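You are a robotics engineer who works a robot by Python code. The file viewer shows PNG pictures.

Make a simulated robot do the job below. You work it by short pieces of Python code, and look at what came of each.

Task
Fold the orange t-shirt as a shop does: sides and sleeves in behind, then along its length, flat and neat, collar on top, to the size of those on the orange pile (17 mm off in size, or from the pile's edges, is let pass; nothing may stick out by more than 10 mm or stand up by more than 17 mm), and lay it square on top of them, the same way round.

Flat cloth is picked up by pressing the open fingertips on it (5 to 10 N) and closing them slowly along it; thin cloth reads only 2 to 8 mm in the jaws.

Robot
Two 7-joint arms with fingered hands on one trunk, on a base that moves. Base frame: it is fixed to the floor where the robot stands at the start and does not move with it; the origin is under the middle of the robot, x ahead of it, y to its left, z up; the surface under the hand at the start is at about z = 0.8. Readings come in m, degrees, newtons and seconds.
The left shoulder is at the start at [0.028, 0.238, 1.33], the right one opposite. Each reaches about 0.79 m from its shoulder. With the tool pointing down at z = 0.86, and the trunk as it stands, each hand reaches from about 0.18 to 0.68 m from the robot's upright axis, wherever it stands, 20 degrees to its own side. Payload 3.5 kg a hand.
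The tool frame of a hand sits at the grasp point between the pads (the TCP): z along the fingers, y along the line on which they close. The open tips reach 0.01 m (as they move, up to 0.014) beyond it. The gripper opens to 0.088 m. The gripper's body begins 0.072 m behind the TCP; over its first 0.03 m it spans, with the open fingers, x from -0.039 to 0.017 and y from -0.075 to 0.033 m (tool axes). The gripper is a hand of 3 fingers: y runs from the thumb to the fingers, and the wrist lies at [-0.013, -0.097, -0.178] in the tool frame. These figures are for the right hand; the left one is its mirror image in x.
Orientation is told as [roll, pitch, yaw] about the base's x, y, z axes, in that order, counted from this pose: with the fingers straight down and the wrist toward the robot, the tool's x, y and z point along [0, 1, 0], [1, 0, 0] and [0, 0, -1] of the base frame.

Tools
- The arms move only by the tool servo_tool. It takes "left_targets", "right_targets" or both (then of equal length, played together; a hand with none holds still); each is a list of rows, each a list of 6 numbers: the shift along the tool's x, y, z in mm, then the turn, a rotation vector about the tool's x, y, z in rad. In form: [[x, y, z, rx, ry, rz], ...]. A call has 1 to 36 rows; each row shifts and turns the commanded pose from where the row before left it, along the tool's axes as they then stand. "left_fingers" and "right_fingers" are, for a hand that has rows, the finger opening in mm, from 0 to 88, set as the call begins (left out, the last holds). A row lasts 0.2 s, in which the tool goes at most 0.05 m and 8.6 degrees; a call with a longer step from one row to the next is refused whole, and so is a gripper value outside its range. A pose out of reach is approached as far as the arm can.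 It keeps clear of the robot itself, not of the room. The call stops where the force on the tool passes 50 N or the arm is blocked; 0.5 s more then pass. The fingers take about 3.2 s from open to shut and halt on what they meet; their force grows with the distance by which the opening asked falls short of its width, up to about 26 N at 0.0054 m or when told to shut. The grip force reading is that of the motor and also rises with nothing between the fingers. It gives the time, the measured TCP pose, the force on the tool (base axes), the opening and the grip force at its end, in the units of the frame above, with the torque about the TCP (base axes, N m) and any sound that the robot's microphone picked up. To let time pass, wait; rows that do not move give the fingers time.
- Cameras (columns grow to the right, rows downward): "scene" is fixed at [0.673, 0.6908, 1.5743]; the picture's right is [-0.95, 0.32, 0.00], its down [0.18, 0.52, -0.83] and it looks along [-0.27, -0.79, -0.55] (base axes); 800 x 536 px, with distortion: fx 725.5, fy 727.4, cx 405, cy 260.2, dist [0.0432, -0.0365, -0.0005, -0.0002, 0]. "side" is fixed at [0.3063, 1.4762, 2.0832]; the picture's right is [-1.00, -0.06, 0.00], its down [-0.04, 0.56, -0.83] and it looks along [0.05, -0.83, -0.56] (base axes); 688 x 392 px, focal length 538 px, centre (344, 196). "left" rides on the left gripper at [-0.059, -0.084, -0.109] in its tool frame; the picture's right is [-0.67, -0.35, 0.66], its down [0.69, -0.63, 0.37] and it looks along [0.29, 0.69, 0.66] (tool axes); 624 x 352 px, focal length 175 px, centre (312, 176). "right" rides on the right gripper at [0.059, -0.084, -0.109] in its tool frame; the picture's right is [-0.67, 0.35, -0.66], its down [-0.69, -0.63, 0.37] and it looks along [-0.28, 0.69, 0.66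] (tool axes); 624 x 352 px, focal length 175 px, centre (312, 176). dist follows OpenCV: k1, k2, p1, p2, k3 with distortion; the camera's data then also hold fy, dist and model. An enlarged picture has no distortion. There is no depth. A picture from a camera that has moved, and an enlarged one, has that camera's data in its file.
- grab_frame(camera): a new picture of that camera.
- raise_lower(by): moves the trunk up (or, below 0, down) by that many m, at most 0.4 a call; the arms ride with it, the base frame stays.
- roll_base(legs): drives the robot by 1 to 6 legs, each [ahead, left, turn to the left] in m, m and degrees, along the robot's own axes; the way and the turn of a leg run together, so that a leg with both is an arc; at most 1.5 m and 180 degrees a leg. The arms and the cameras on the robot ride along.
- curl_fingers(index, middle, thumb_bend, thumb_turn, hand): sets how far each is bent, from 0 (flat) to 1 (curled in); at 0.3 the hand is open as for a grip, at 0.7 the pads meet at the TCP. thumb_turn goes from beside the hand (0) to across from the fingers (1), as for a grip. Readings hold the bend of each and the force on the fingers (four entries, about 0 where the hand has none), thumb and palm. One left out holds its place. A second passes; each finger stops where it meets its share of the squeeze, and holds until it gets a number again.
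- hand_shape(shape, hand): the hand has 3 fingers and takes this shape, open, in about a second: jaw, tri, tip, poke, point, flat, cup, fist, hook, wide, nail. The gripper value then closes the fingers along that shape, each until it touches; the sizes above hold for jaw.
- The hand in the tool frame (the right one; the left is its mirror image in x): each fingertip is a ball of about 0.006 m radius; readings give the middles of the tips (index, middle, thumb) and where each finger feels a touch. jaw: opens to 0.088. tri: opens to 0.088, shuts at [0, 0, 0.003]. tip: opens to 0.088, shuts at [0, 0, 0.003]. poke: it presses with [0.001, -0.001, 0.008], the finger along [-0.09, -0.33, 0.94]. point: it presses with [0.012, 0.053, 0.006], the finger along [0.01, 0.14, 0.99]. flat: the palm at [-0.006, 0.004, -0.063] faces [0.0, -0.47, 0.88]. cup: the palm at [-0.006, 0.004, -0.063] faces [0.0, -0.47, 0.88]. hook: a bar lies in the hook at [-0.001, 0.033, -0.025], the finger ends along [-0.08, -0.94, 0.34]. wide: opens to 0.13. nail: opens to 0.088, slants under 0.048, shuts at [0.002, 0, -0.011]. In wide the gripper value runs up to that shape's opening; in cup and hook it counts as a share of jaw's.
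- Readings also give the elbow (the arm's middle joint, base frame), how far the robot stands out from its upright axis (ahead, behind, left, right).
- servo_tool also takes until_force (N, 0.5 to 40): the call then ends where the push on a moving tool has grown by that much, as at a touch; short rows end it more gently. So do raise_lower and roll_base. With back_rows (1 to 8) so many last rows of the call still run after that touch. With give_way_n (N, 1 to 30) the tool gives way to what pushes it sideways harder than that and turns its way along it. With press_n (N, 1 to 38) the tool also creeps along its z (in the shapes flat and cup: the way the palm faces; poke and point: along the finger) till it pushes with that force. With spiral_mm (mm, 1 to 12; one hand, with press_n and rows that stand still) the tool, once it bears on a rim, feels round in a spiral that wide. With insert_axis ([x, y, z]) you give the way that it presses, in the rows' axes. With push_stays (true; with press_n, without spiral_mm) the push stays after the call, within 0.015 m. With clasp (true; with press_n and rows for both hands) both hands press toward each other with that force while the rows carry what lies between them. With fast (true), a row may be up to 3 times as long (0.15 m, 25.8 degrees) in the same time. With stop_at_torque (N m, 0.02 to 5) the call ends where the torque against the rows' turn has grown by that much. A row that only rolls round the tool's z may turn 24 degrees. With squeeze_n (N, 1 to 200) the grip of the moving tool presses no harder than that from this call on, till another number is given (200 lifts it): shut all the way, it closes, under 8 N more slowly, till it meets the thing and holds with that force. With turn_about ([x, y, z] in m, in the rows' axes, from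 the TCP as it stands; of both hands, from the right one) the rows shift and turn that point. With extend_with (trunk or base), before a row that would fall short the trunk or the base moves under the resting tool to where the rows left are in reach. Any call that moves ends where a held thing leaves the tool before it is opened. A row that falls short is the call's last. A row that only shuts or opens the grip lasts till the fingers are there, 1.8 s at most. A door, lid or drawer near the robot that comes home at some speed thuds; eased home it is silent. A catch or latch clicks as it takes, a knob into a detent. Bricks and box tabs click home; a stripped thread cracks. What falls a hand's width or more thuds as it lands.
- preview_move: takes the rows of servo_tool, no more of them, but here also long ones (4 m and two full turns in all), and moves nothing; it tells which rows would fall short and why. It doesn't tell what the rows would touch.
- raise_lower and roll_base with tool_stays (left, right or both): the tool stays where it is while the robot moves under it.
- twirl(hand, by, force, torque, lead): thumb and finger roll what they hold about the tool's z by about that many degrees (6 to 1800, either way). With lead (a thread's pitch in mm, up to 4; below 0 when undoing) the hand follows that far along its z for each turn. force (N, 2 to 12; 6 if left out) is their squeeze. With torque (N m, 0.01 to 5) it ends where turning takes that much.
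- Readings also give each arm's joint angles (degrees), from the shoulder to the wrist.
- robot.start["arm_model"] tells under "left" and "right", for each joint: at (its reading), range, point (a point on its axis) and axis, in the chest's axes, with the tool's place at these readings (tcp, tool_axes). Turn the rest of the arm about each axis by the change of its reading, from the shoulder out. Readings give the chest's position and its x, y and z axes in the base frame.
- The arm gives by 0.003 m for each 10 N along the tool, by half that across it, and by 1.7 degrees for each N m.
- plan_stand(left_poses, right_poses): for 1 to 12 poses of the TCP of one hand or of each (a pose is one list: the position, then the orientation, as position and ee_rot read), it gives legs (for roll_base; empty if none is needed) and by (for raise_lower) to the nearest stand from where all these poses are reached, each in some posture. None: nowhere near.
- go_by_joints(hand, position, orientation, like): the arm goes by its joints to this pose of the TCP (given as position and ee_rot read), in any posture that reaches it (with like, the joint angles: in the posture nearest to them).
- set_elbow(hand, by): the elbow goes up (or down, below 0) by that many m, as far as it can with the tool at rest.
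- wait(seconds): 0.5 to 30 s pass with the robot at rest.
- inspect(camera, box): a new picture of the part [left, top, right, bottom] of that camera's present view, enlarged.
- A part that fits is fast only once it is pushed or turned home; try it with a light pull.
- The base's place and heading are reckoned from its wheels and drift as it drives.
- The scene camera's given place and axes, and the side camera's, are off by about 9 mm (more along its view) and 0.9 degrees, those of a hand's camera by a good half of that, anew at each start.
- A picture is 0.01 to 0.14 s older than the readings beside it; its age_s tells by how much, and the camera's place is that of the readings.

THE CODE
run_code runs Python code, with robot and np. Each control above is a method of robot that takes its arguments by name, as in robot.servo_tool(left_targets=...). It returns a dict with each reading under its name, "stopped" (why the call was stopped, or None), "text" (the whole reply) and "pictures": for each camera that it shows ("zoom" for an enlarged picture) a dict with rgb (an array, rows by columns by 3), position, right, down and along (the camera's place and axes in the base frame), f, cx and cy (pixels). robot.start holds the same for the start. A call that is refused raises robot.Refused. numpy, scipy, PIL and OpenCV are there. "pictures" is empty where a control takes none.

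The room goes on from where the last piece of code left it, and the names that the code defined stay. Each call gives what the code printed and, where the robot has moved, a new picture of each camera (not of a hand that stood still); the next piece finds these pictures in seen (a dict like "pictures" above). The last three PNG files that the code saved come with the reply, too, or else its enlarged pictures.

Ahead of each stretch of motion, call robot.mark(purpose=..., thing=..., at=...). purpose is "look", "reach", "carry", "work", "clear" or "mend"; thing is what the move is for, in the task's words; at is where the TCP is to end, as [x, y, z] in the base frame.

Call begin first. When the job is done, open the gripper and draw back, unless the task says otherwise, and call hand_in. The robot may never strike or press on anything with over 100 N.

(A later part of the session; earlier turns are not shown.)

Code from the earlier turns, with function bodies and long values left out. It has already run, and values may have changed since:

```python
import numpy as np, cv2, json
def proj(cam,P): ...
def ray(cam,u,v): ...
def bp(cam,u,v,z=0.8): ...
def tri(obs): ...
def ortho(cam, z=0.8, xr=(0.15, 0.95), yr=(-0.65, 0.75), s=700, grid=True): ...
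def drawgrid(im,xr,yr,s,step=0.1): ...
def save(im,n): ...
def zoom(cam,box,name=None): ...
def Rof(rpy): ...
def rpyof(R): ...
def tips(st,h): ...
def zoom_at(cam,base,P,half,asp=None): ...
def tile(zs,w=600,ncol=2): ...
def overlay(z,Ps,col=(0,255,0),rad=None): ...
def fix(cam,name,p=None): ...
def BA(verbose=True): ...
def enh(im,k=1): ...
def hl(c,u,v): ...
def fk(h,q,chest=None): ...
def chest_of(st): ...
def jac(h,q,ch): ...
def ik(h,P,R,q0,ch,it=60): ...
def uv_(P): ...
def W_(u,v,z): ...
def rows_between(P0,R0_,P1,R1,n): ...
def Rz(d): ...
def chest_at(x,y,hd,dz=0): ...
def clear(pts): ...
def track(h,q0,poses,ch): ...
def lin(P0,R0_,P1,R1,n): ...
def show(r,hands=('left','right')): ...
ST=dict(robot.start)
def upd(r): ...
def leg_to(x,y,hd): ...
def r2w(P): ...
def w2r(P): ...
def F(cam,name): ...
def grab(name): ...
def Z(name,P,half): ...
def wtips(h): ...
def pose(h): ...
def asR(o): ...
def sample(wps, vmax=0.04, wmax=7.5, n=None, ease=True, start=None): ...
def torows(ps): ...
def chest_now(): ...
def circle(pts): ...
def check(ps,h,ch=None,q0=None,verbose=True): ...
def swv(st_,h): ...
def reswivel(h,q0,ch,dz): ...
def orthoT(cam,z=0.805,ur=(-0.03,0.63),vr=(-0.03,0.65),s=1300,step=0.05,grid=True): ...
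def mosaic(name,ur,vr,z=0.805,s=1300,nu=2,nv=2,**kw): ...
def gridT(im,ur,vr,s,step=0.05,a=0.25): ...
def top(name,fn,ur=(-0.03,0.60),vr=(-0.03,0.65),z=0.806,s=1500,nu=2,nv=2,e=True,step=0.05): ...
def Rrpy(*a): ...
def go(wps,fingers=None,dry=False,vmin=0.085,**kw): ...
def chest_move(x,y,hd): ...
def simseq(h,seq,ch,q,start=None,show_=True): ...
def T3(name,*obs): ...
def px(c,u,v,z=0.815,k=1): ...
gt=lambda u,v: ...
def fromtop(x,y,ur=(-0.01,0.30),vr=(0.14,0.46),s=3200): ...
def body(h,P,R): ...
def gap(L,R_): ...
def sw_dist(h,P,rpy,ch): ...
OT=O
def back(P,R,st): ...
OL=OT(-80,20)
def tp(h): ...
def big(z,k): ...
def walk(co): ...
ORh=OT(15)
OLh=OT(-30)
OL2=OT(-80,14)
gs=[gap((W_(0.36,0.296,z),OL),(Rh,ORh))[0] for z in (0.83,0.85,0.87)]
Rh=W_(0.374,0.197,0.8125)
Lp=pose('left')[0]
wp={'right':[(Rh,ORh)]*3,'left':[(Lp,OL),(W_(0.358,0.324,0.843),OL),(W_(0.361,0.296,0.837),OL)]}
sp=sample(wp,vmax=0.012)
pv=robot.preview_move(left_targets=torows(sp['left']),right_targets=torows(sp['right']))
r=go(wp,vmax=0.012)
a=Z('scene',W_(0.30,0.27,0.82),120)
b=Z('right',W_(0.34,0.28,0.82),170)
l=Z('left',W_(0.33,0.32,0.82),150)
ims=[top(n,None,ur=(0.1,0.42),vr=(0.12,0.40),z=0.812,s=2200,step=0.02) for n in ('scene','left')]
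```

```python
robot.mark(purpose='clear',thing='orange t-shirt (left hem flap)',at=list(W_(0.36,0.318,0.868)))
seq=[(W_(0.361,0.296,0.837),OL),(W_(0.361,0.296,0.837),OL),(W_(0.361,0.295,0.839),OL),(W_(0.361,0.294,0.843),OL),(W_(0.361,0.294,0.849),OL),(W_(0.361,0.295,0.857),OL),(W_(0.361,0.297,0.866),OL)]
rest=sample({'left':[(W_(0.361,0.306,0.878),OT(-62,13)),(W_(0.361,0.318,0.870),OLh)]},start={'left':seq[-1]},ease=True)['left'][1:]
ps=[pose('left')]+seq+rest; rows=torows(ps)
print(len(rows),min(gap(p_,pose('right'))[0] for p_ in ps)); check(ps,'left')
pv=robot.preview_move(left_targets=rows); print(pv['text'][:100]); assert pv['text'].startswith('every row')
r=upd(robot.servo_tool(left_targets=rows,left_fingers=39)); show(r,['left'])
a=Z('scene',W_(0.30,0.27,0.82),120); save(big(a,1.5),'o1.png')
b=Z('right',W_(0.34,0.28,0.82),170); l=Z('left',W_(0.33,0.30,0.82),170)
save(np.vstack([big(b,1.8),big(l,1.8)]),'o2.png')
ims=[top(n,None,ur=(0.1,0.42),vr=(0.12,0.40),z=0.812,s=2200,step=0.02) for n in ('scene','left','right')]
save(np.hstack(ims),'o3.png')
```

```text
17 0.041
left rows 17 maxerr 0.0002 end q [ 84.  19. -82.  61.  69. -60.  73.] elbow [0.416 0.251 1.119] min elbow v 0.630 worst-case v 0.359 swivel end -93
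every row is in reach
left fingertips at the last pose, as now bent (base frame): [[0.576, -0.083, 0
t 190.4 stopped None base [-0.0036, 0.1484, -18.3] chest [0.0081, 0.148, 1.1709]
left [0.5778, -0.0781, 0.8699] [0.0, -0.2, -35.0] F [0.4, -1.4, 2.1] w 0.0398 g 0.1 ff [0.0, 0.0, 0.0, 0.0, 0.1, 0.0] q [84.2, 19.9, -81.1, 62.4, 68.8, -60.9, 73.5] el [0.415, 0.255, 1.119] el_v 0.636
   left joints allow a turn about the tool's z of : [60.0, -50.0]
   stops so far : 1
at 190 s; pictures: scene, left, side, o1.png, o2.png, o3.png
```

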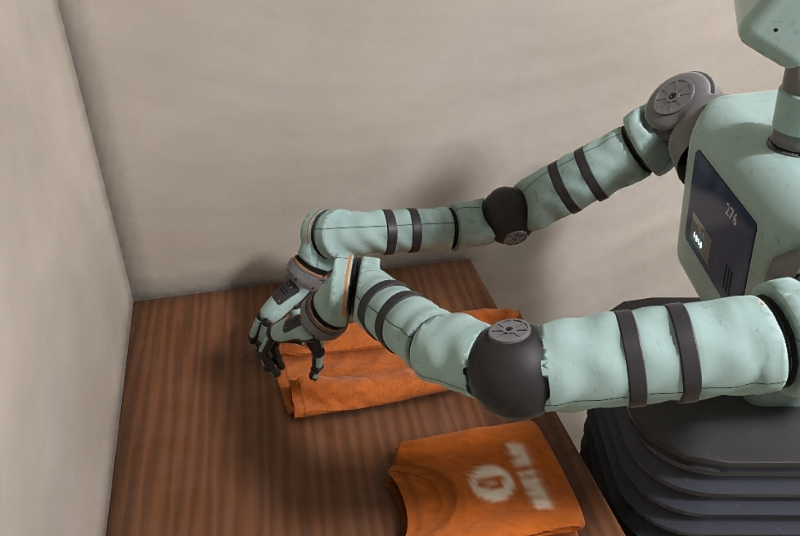

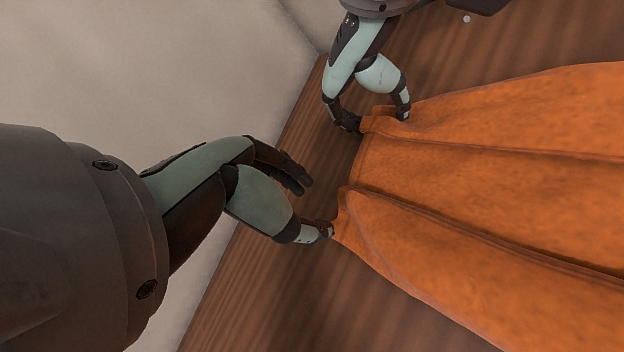

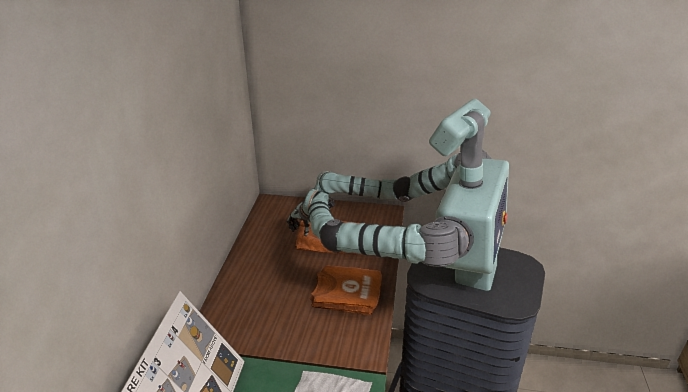

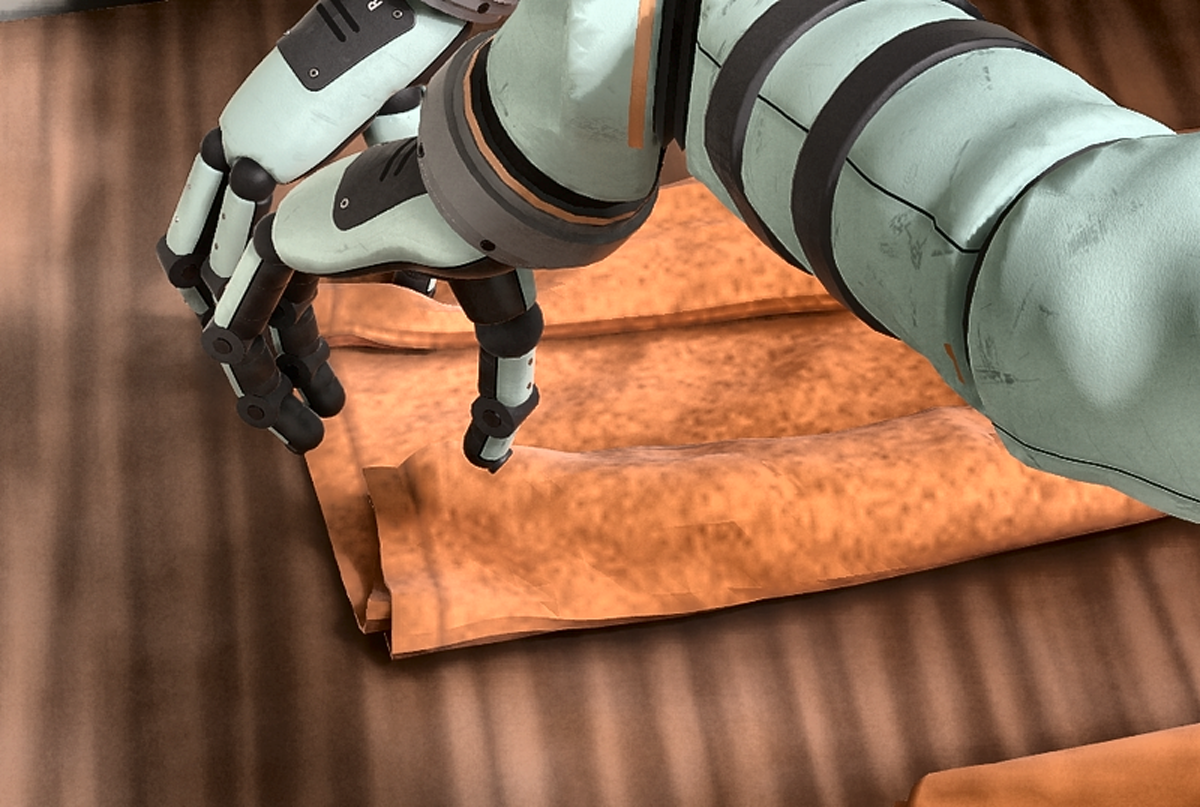

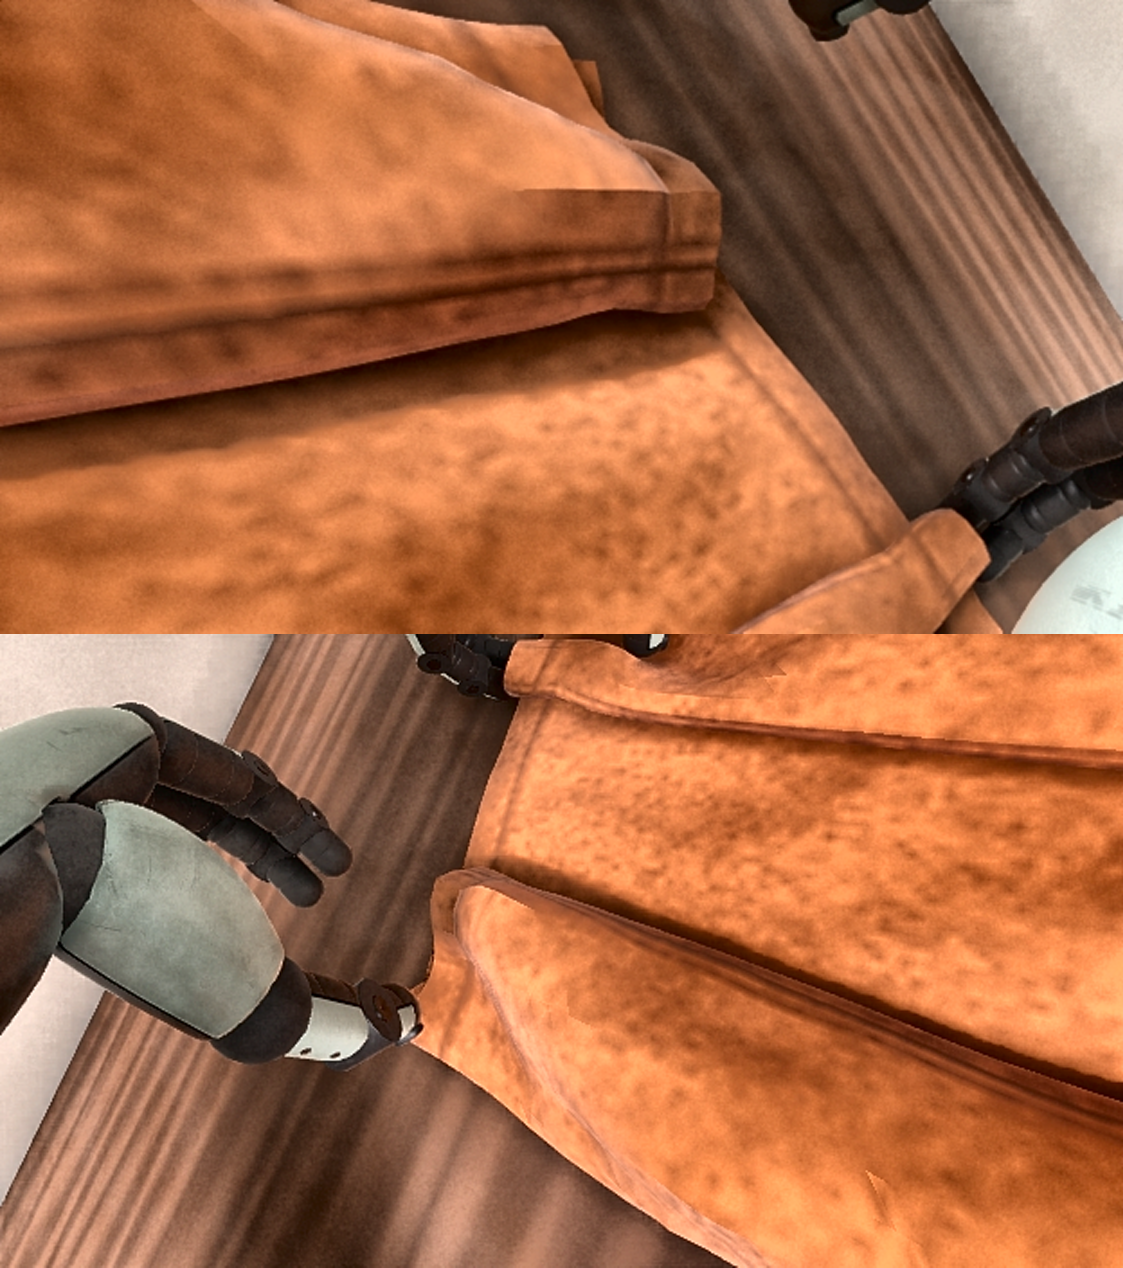

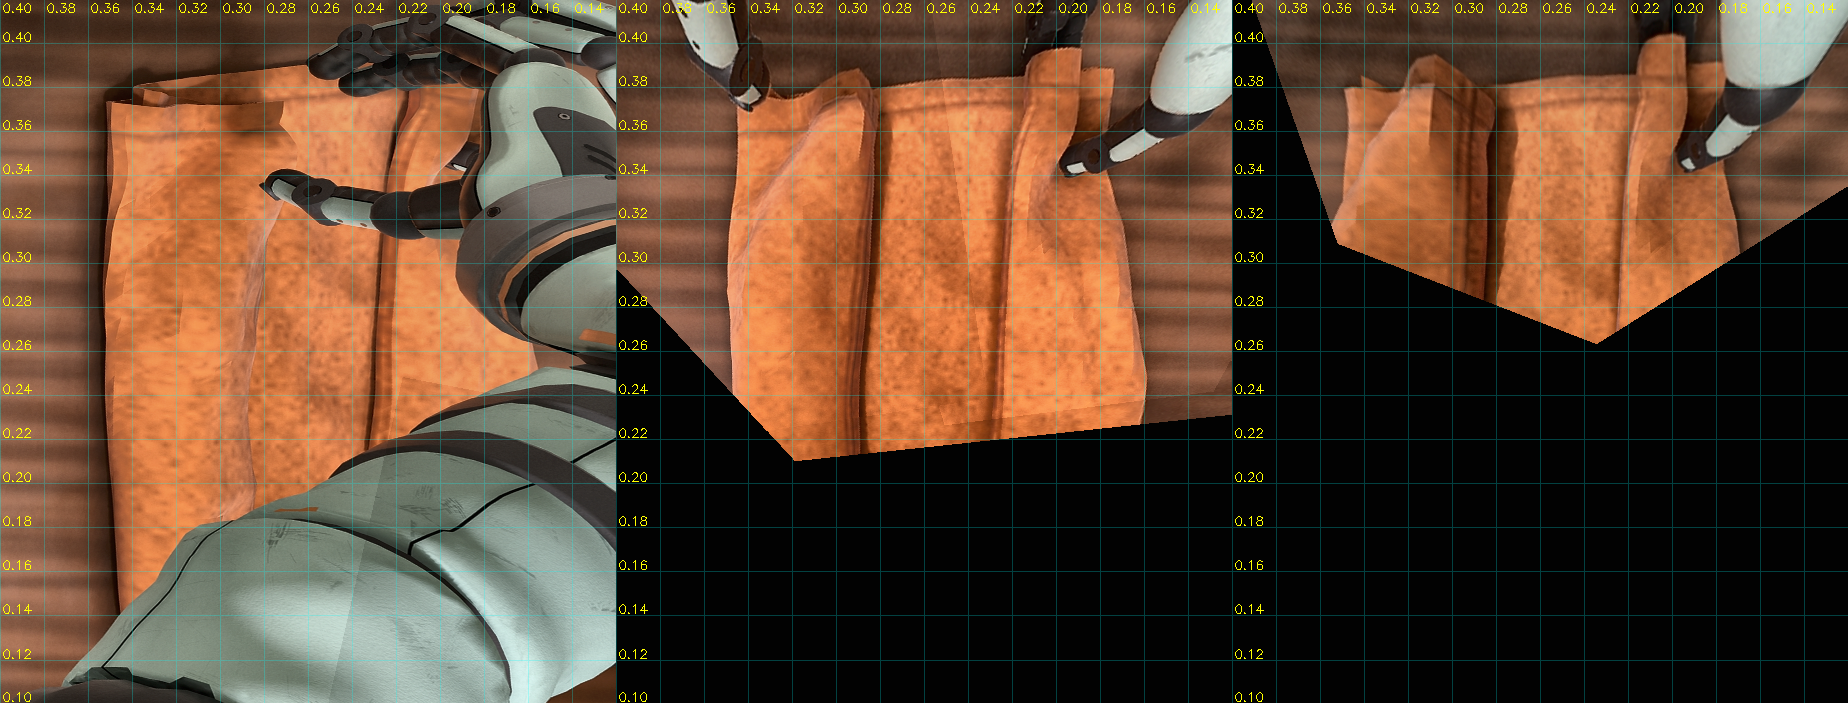

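```python
OA=OT(-88,10,28); OB=OT(-88,10,-25)
PA=W_(0.215,0.295,0.825); PB=W_(0.215,0.223,0.823)
def tipsat(P,R,w,h='left'):
    sx=1 if h=='right' else -1; y=w/2000+0.006
    return [np.round(list(uv_(p))+[p[2]],4).tolist() for p in [P+R@np.array(t_) for t_ in ((0.005*sx,y,0.0035),(-0.009*sx,y,0.004),(0,-y,0.0025))]]
print(tipsat(PA,OA,28),tipsat(PA,OA,0)); print(tipsat(PB,OB,28),tipsat(PB,OB,0))
seq=[(W_(0.27,0.31,0.885),OT(-62,8,14)),(W_(0.215,0.29,0.86),OA),(PA,OA),(W_(0.215,0.275,0.835),OA),(W_(0.215,0.258,0.824),OT(-88,10,15)),(W_(0.215,0.245,0.86),OT(-88,10,0)),(W_(0.215,0.228,0.85),OB),(PB,OB),(W_(0.215,0.255,0.825),OB),(W_(0.23,0.27,0.87),OB),(W_(0.361,0.318,0.868),OLh)]
q=simseq('left',seq,chest_now(),ST['left_joint angles'])
print([gap(p_,pose('right')) for p_ in seq])
sp=sample({'left':seq},vmax=0.045,wmax=8,ease=False); print(len(sp['left']))
print(robot.preview_move(left_targets=torows(sp['left'])[:36])['text'][:600])
```

```text
[[0.2114, 0.2792, 0.8118], [0.2252, 0.2787, 0.8138], [0.2147, 0.3139, 0.8321]] [[0.2109, 0.2916, 0.8183], [0.2248, 0.2911, 0.8203], [0.2152, 0.3015, 0.8256]]
[[0.2114, 0.203, 0.8277], [0.2252, 0.2042, 0.8293], [0.2147, 0.24, 0.8122]] [[0.2109, 0.2156, 0.8217], [0.2248, 0.2169, 0.8233], [0.2152, 0.2274, 0.8182]]
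   l [0.27 0.31] 0.885 [ 14.   9. -67.] q [ 89.  21. -85.  78.  78. -68.  51.] err 0.0000 lim 44 el(u,v,z) [0.177 0.634] 1.14 minv 0.634 sw -96
   l [0.215 0.29 ] 0.86 [ 11.  28. -93.] q [ 91.   8. -85.  63. 100. -78.  18.] err 0.0000 lim 31 el(u,v,z) [0.149 0.568] 1.13 minv 0.568 sw -95
   l [0.215 0.295] 0.825 [ 11.  28. -93.] q [ 87.   6. -87.  60.  96. -75.  16.] err 0.0000 lim 29 el(u,v,z) [0.144 0.568] 1.11 minv 0.568 sw -94
   l [0.215 0.275] 0.835 [ 11.  28. -93.] q [ 88.   2. -85.  54.  98. -76.  14.] err 0.0000 lim 25 el(u,v,z) [0.133 0.548] 1.11 minv 0.548 sw -94
   l [0.215 0.258] 0.824 [ 11.  15. -93.] q [ 84.   7. -84.  62.  88. -61.  14.] err 0.0000 lim 28 el(u,v,z) [0.146 0.578] 1.10 minv 0.563 sw -91
   l [0.215 0.245] 0.86 [ 10.  -0. -93.] q [ 82.  16. -81.  75.  77. -49.  18.] err 0.0000 lim 34 el(u,v,z) [0.163 0.621] 1.10 minv 0.593 sw -87
   l [0.215 0.228] 0.85 [  9. -25. -93.] q [ 66.  19. -74.  78.  51. -21.  14.] err 0.0000 lim 40 el(u,v,z) [0.145 0.668] 1.03 minv 0.636 sw -75
   l [0.215 0.223] 0.823 [  9. -25. -93.] q [ 65.  16. -76.  73.  51. -16.  11.] err 0.0000 lim 39 el(u,v,z) [0.138 0.656] 1.02 minv 0.656 sw -75
   l [0.215 0.255] 0.825 [  9. -25. -93.] q [ 62.  22. -75.  80.  49. -18.  12.] err 0.0000 lim 42 el(u,v,z) [0.141 0.691] 1.02 minv 0.674 sw -75
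   l [0.23 0.27] 0.87 [  9. -25. -93.] q [ 67.  28. -75.  87.  55. -21.  14.] err 0.0000 lim 48 el(u,v,z) [0.159 0.709] 1.05 minv 0.700 sw -80
   l [0.361 0.318] 0.868 [  0.   0. -35.] q [ 71.  14. -56.  60.  56. -73.  64.] err 0.0000 lim 37 el(u,v,z) [0.151 0.632] 1.06 minv 0.632 sw -63
[(0.007, (5, 14)), (0.023, (8, 14)), (0.03, (11, 14)), (0.021, (11, 14)), (0.023, (11, 14)), (0.022, (8, 14)), (0.023, (8, 14)), (0.031, (8, 14)), (0.041, (8, 14)), (0.012, (6, 14)), (0.048, (14, 14))]
28
every row is in reach
left fingertips at the last pose, as now bent (base frame): [[0.595, -0.097, 0.865], [0.603, -0.086, 0.865], [0.556, -0.063, 0.866]]
at 190 s; pictures: scene, side
```

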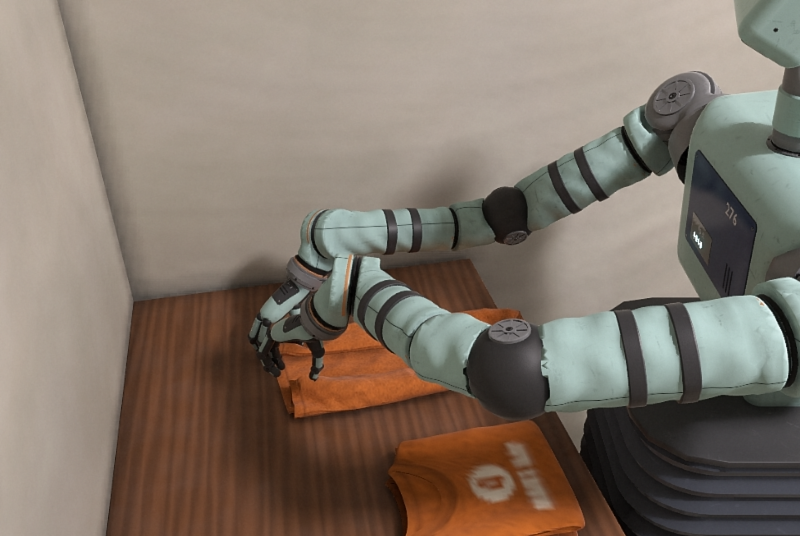

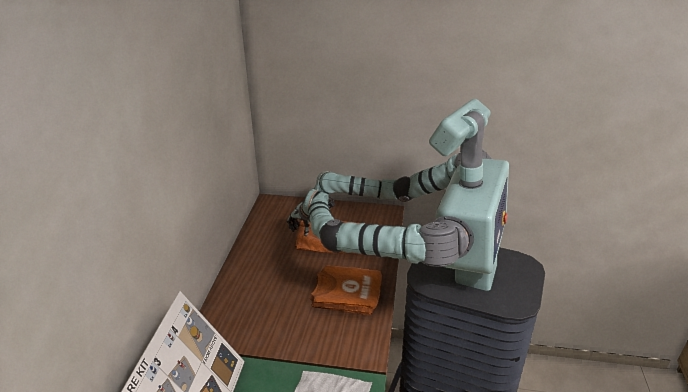

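```python
OA=OT(-88,14,28); OB=OT(-88,14,-22)
PA=W_(0.207,0.296,0.826)
wl=[(W_(0.30,0.348,0.88),OT(-52,6,10)),(W_(0.22,0.325,0.875),OT(-80,13,24)),(W_(0.207,0.291,0.848),OA)]
sp=go({'left':wl},dry=True); print([gap(p_,pose('right'))[0] for p_ in sp['left']],gap((PA,OA),pose('right')),gap((W_(0.207,0.27,0.837),OA),pose('right')))
pv=robot.preview_move(left_targets=torows(sp['left'])); assert pv['text'].startswith('every row') and min(gap(p_,pose('right'))[0] for p_ in sp['left'])>0.025
robot.mark(purpose='reach',thing='orange t-shirt (left flap edge, mid-length)',at=list(PA))
r=go({'left':wl},fingers={'left':29}); print(tp('left'))
l=Z('left',W_(0.21,0.28,0.82),150); a=Z('scene',W_(0.21,0.27,0.82),110)
save(big(l,2),'o2.png'); save(big(a,1.5),'o1.png')
ims=[top(n,None,ur=(0.06,0.38),vr=(0.12,0.40),z=0.814,s=2200,step=0.02) for n in ('scene','left')]
save(np.hstack(ims),'o3.png')
```

```text
left rows 12 maxerr 0.0001 end q [ 91.   8. -89.  67.  95. -76.  22.] elbow [0.388 0.19  1.132] min elbow v 0.569 worst-case v 0.285 swivel end -98
['every row is in reach', 'left fingertips at the last pose, as now bent (base frame): [[0.416, -0.112, 0.833], [0.429, -0.115, 0.836], [0.423, -0.068, 0.859]]']
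[0.049, 0.057, 0.073, 0.069, 0.061, 0.051, 0.042, 0.039, 0.037, 0.036, 0.037, 0.035, 0.039] (0.043, (11, 14)) (0.035, (11, 14))
t 193.8 stopped None base [-0.0036, 0.1484, -18.3] chest [0.0076, 0.1478, 1.1713]
left [0.4215, -0.0914, 0.8484] [14.8, 27.4, -92.7] F [0.3, -1.0, -1.6] w 0.0281 g 0.0 ff [0.1, 0.0, 0.0, 0.0, 0.0, 0.0] q [90.6, 8.3, -88.2, 67.9, 94.6, -76.1, 22.2] el [0.388, 0.193, 1.133] el_v 0.572
   left joints allow a turn about the tool's z of : [40.0, -80.0]
   stops so far : 1
[[0.2036, 0.2759, 0.8355], [0.2169, 0.2741, 0.8381], [0.2073, 0.311, 0.8562]]
at 194 s; pictures: scene, left, side, o2.png, o1.png, o3.png
```

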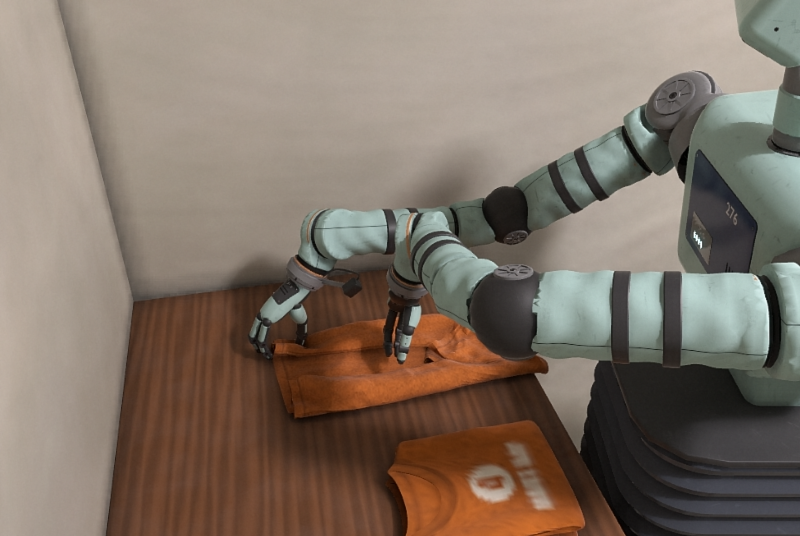

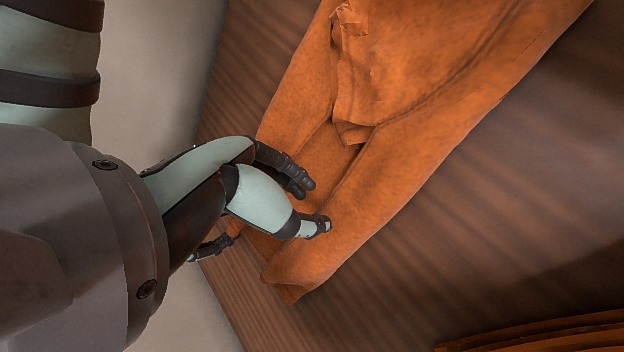

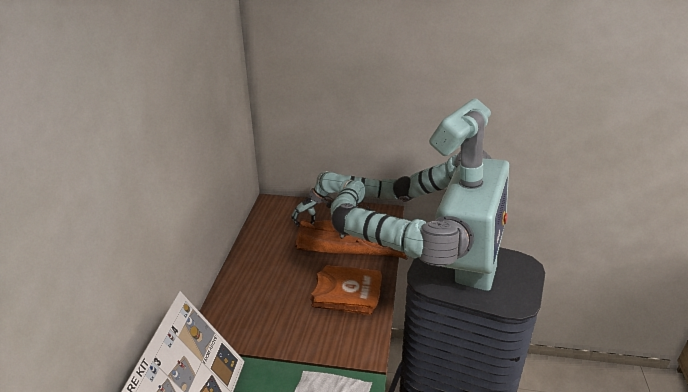

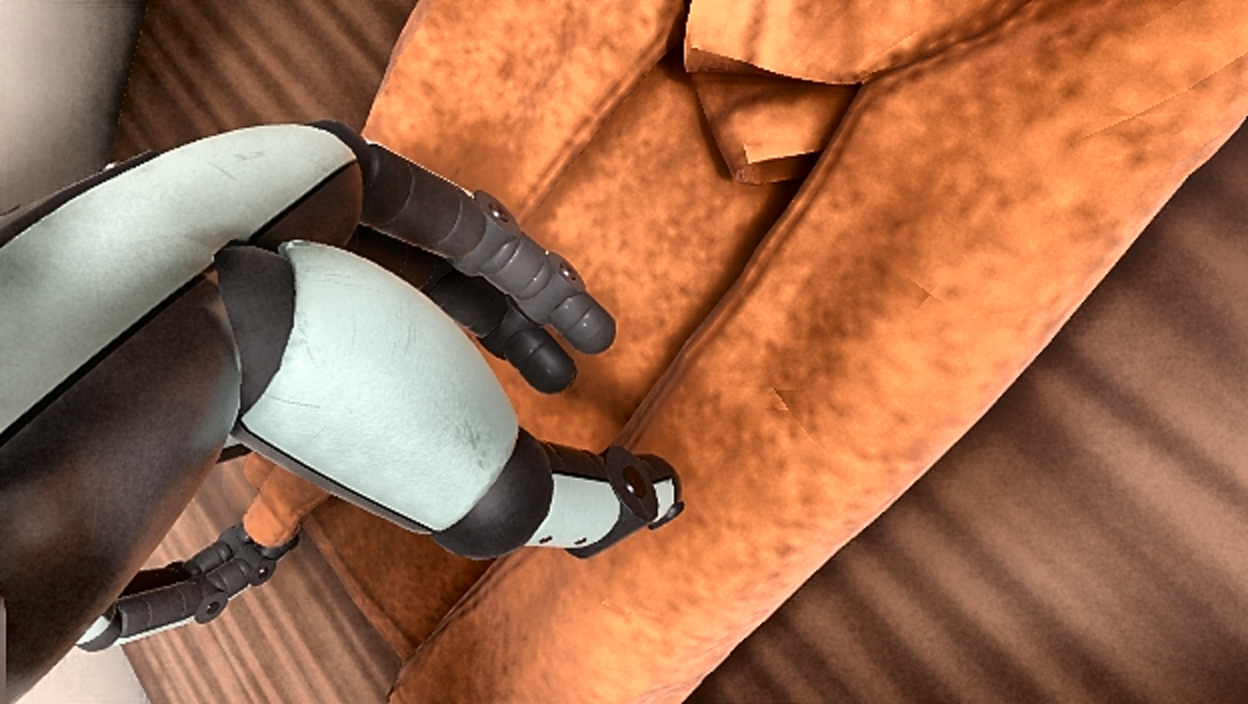

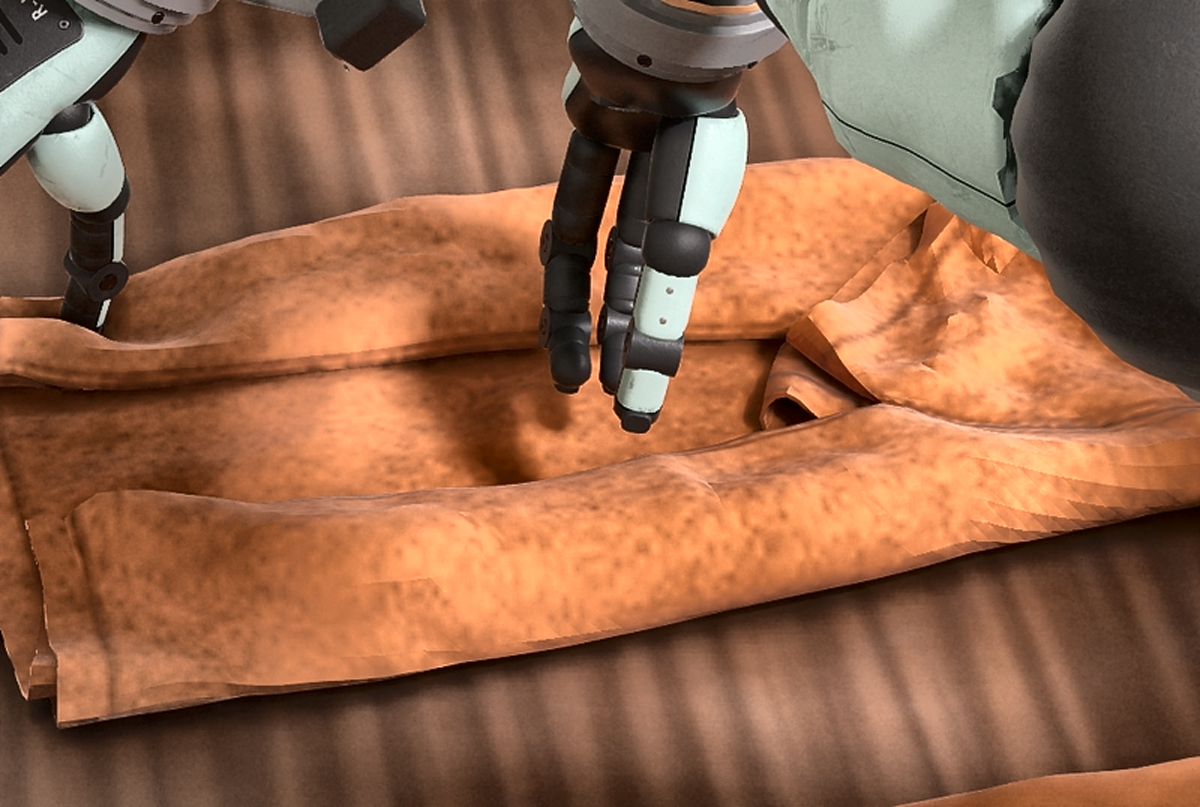

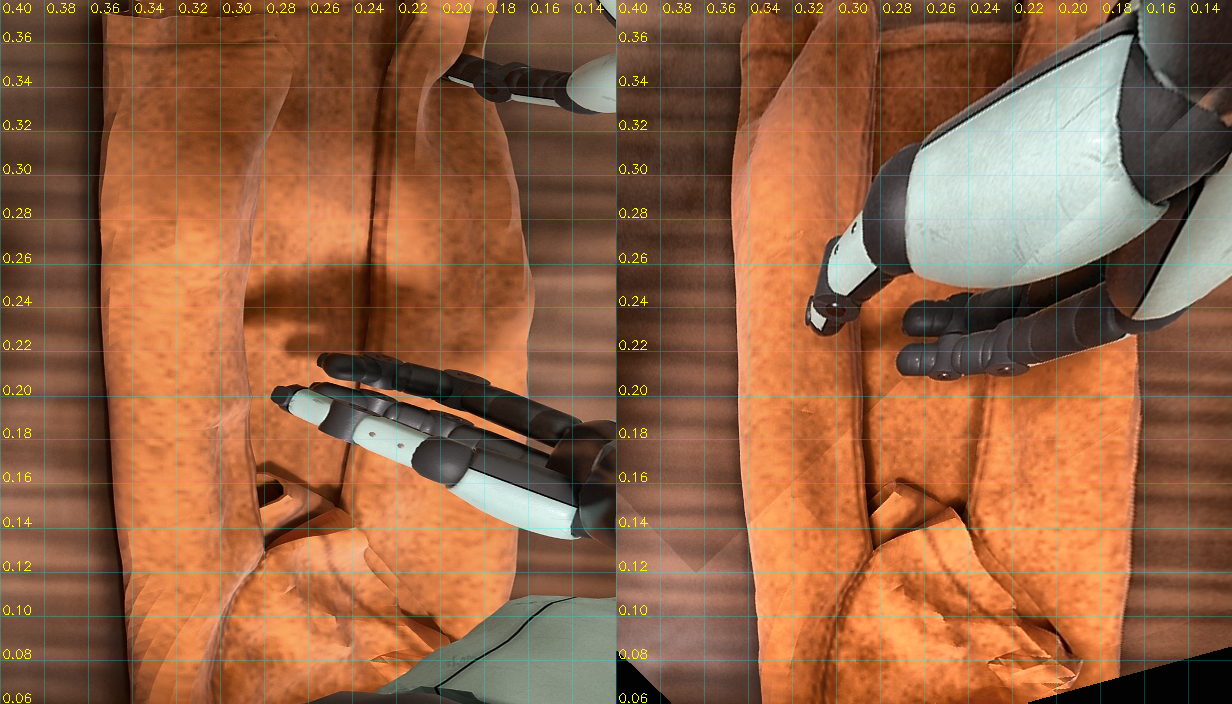

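```python
r=go({'left':[(W_(0.207,0.292,0.832),OA),(W_(0.207,0.295,0.8255),OA)]},vmax=0.012,quiet=True); print(tp('left'))
robot.mark(purpose='work',thing='orange t-shirt (draw the left flap in at mid-length)',at=list(W_(0.205,0.265,0.826)))
r=upd(robot.servo_tool(left_targets=[[0]*6]*2,left_fingers=0)); show(r,['left'])
l=Z('left',W_(0.21,0.28,0.82),150); a=Z('scene',W_(0.21,0.27,0.82),110)
save(big(l,2),'o2.png'); save(big(a,1.5),'o1.png')
```

```text
[[0.2036, 0.2789, 0.8124], [0.2169, 0.2769, 0.8151], [0.2074, 0.3139, 0.8331]]
t 196.8 stopped None base [-0.0036, 0.1484, -18.3] chest [0.0077, 0.1477, 1.1713]
left [0.4217, -0.0888, 0.8255] [15.3, 27.4, -92.9] F [0.6, -1.0, 2.0] w 0.0 g 26.2 ff [0.0, 0.1, 0.1, 0.0, 0.0, 0.1] q [88.2, 7.3, -89.4, 66.5, 91.6, -74.0, 21.3] el [0.384, 0.193, 1.119] el_v 0.572
   left_mean force : [0.63, -0.98, 2.07]
   right_mean force : [-0.94, -0.32, 2.02]
   left joints allow a turn about the tool's z of : [40.0, -80.0]
   stops so far : 1
at 197 s; pictures: scene, left, side, o2.png, o1.png
```

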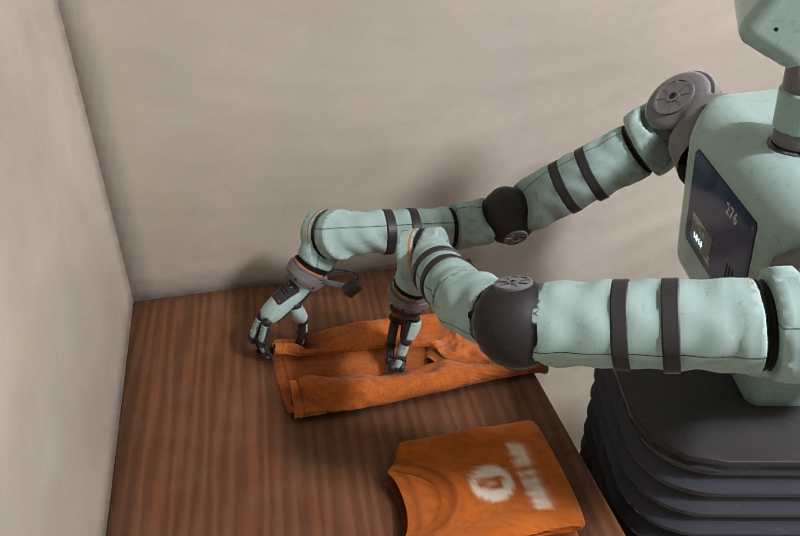

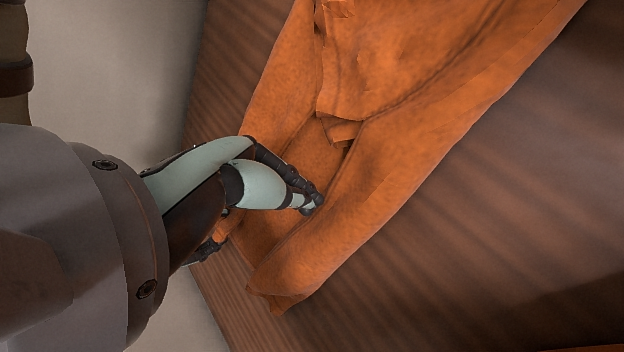

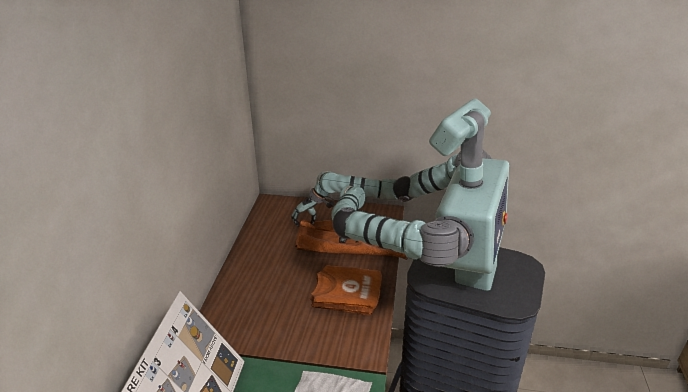

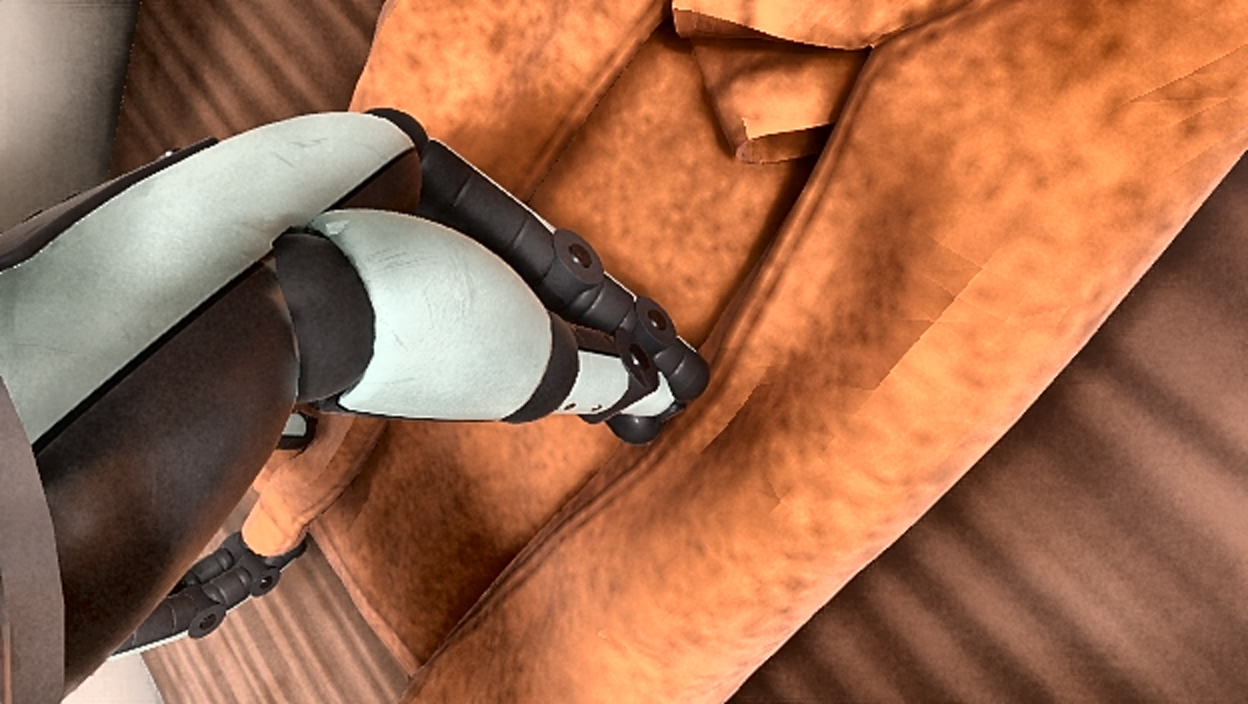

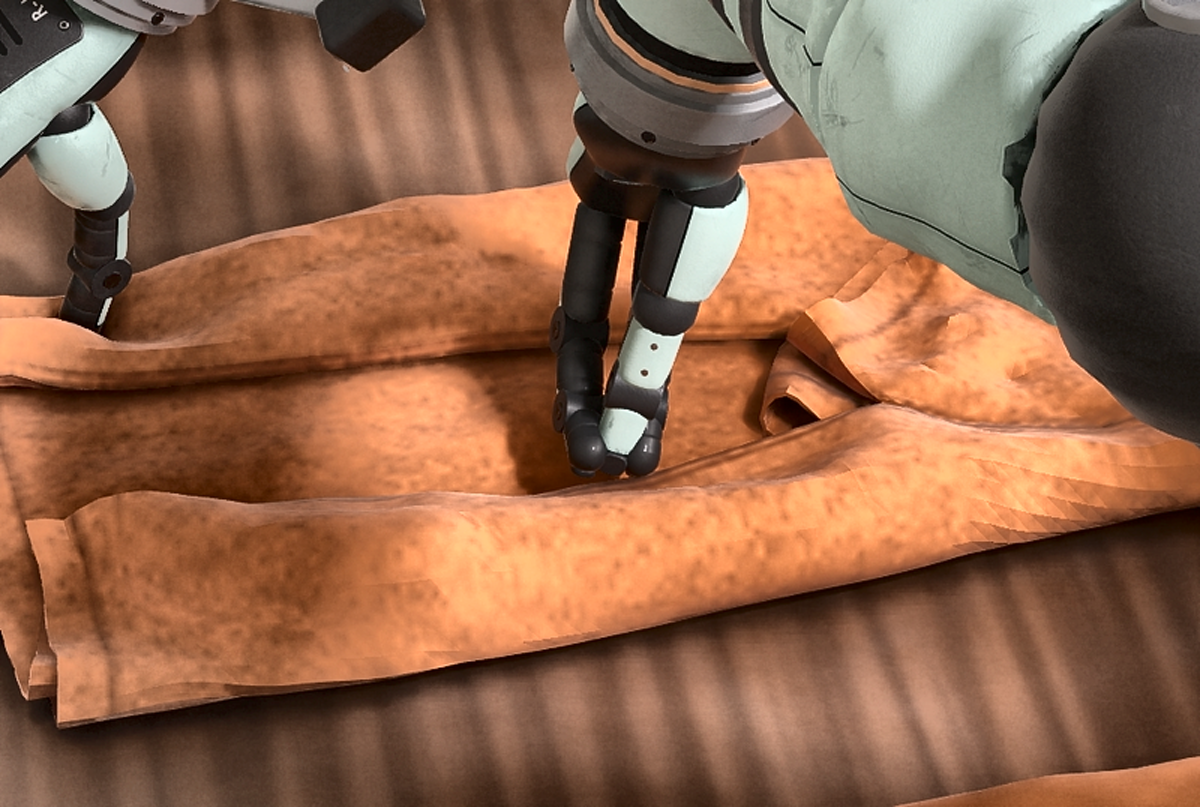

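```python
robot.mark(purpose='mend',thing='orange t-shirt (left flap edge, mid-length)',at=list(W_(0.207,0.294,0.817)))
OA2=OT(-88,12,14); PA2=W_(0.207,0.3055,0.8200)
print(tipsat(PA2,OA2,30))
ps=[pose('left')]+[(W_(0.207,0.295,0.827),OA),(W_(0.207,0.295,0.830),OT(-88,14,27)),(W_(0.207,0.296,0.833),OT(-88,13,24)),(W_(0.207,0.298,0.835),OT(-88,13,20)),(W_(0.207,0.301,0.835),OT(-88,12,16)),(W_(0.207,0.304,0.831),OA2),(W_(0.207,0.305,0.825),OA2),(PA2,OA2)]
rows=torows(ps); assert robot.preview_move(left_targets=rows)['text'].startswith('every row')
r=upd(robot.servo_tool(left_targets=rows,left_fingers=30)); print(tp('left'),r['left_width'])
l=Z('left',W_(0.21,0.28,0.82),150); a=Z('scene',W_(0.21,0.27,0.82),110)
save(big(l,2),'o2.png'); save(big(a,1.5),'o1.png')
```

```text
[[0.2036, 0.286, 0.8107], [0.2173, 0.2859, 0.8132], [0.2068, 0.3265, 0.8226]]
[[0.203, 0.2866, 0.8102], [0.2175, 0.2862, 0.815], [0.2068, 0.3268, 0.8239]] 0.0294
at 199 s; pictures: scene, left, side, o2.png, o1.png
```

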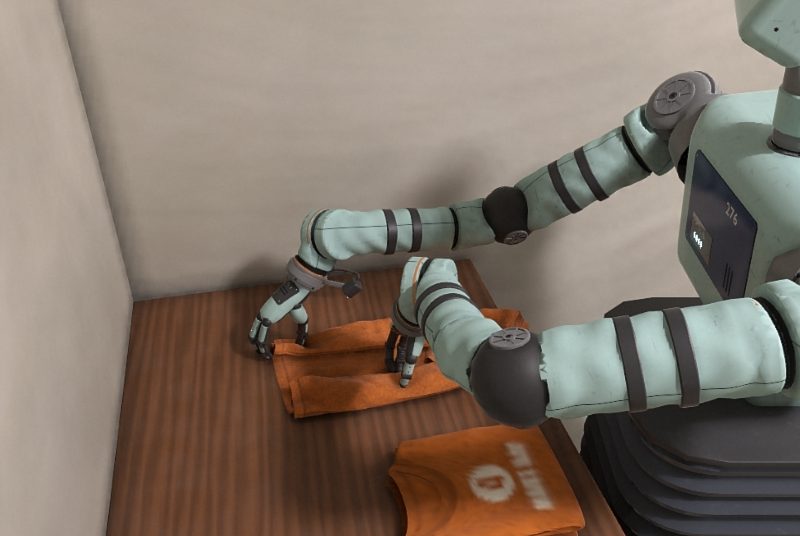

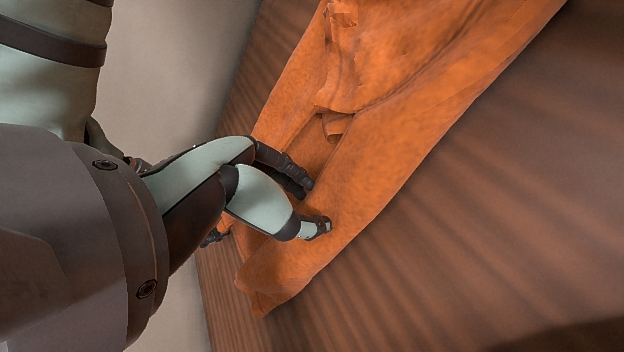

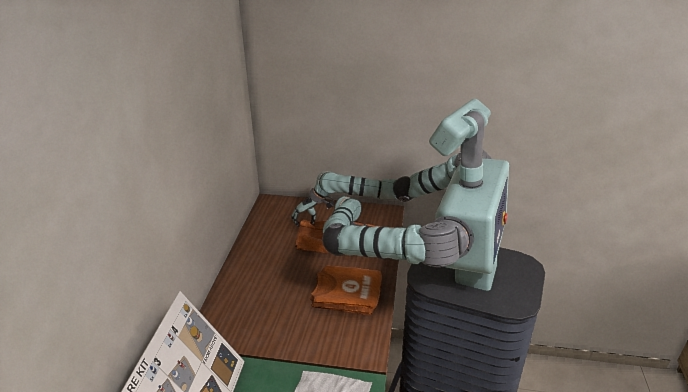

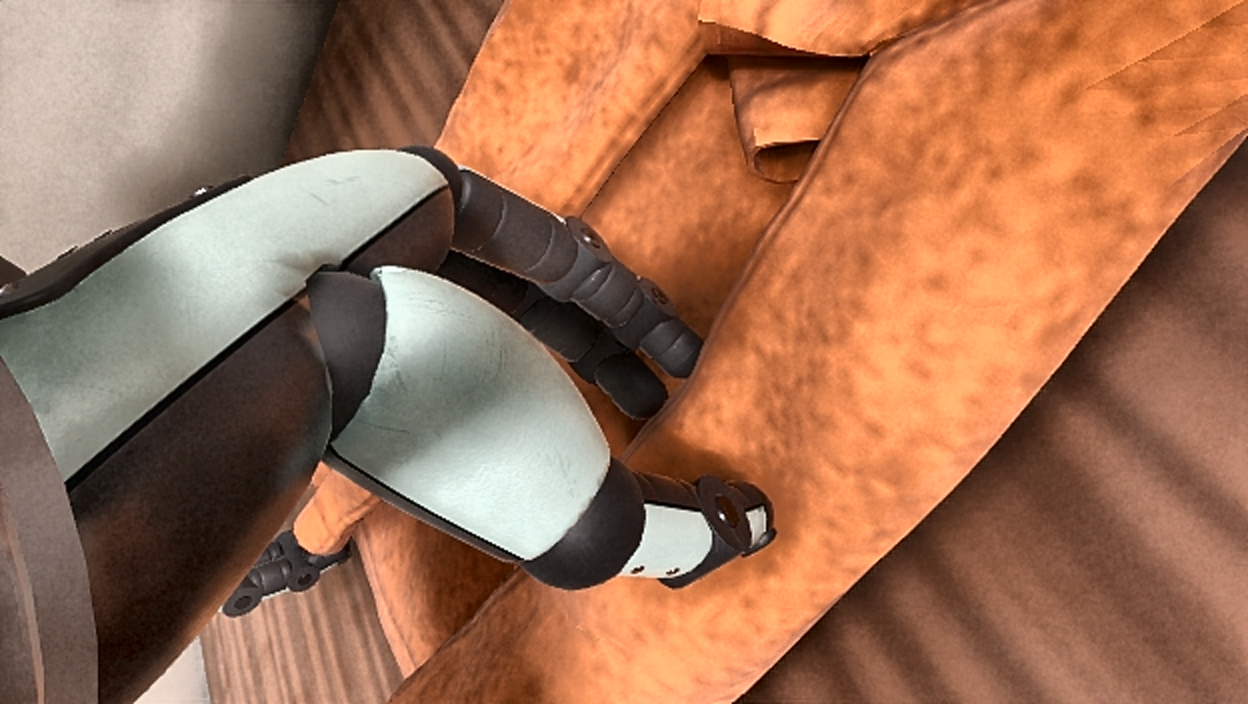

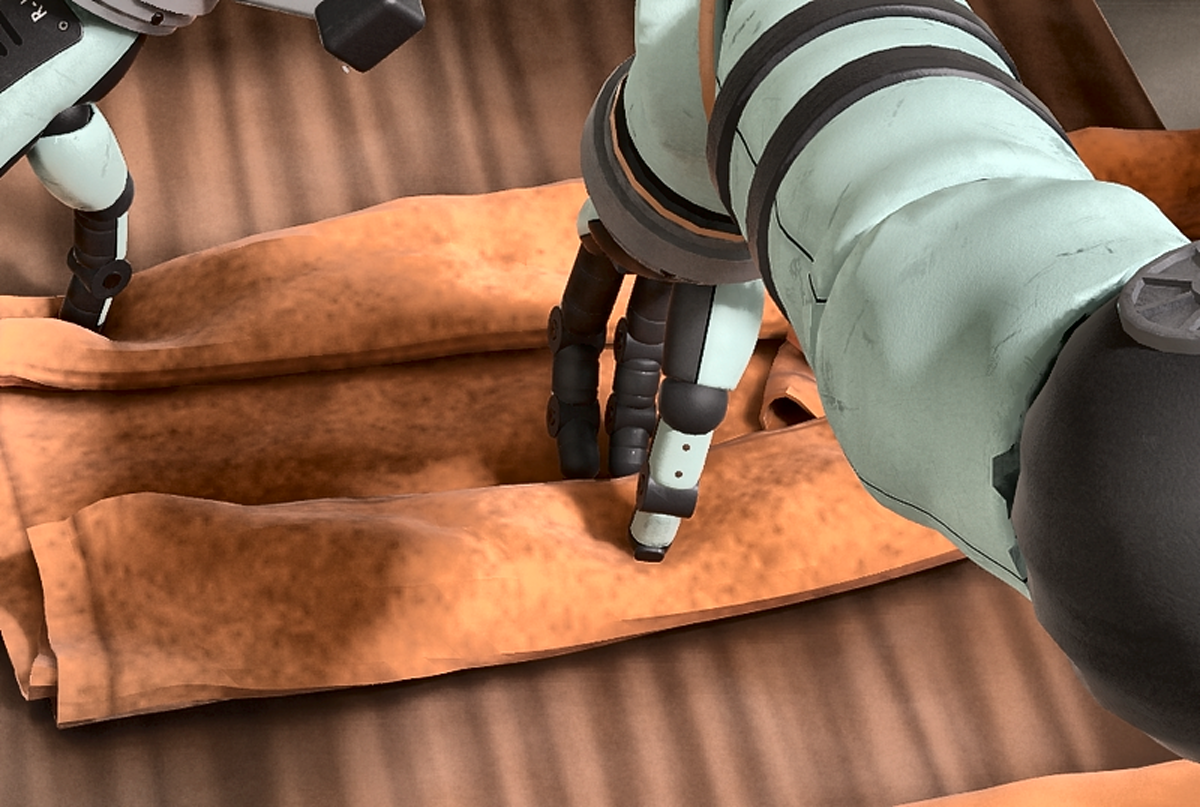

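```python
ps=[pose('left')]+[(W_(0.207,0.3055-0.0018*k_,0.82-0.0006*k_),OA2) for k_ in range(1,7)]
r=upd(robot.servo_tool(left_targets=torows(ps)+[[0]*6]*2,left_fingers=0)); print(tp('left'),r['left_width'],r['left_grasp_force'])
l=Z('left',W_(0.21,0.28,0.82),150); a=Z('scene',W_(0.21,0.27,0.82),110)
save(big(l,2),'o2.png'); save(big(a,1.5),'o1.png')
```

```text
[[0.201, 0.2949, 0.813], [0.2154, 0.2945, 0.8155], [0.2079, 0.3021, 0.8156]] 0.0 26.2
at 202 s; pictures: scene, left, side, o2.png, o1.png
```

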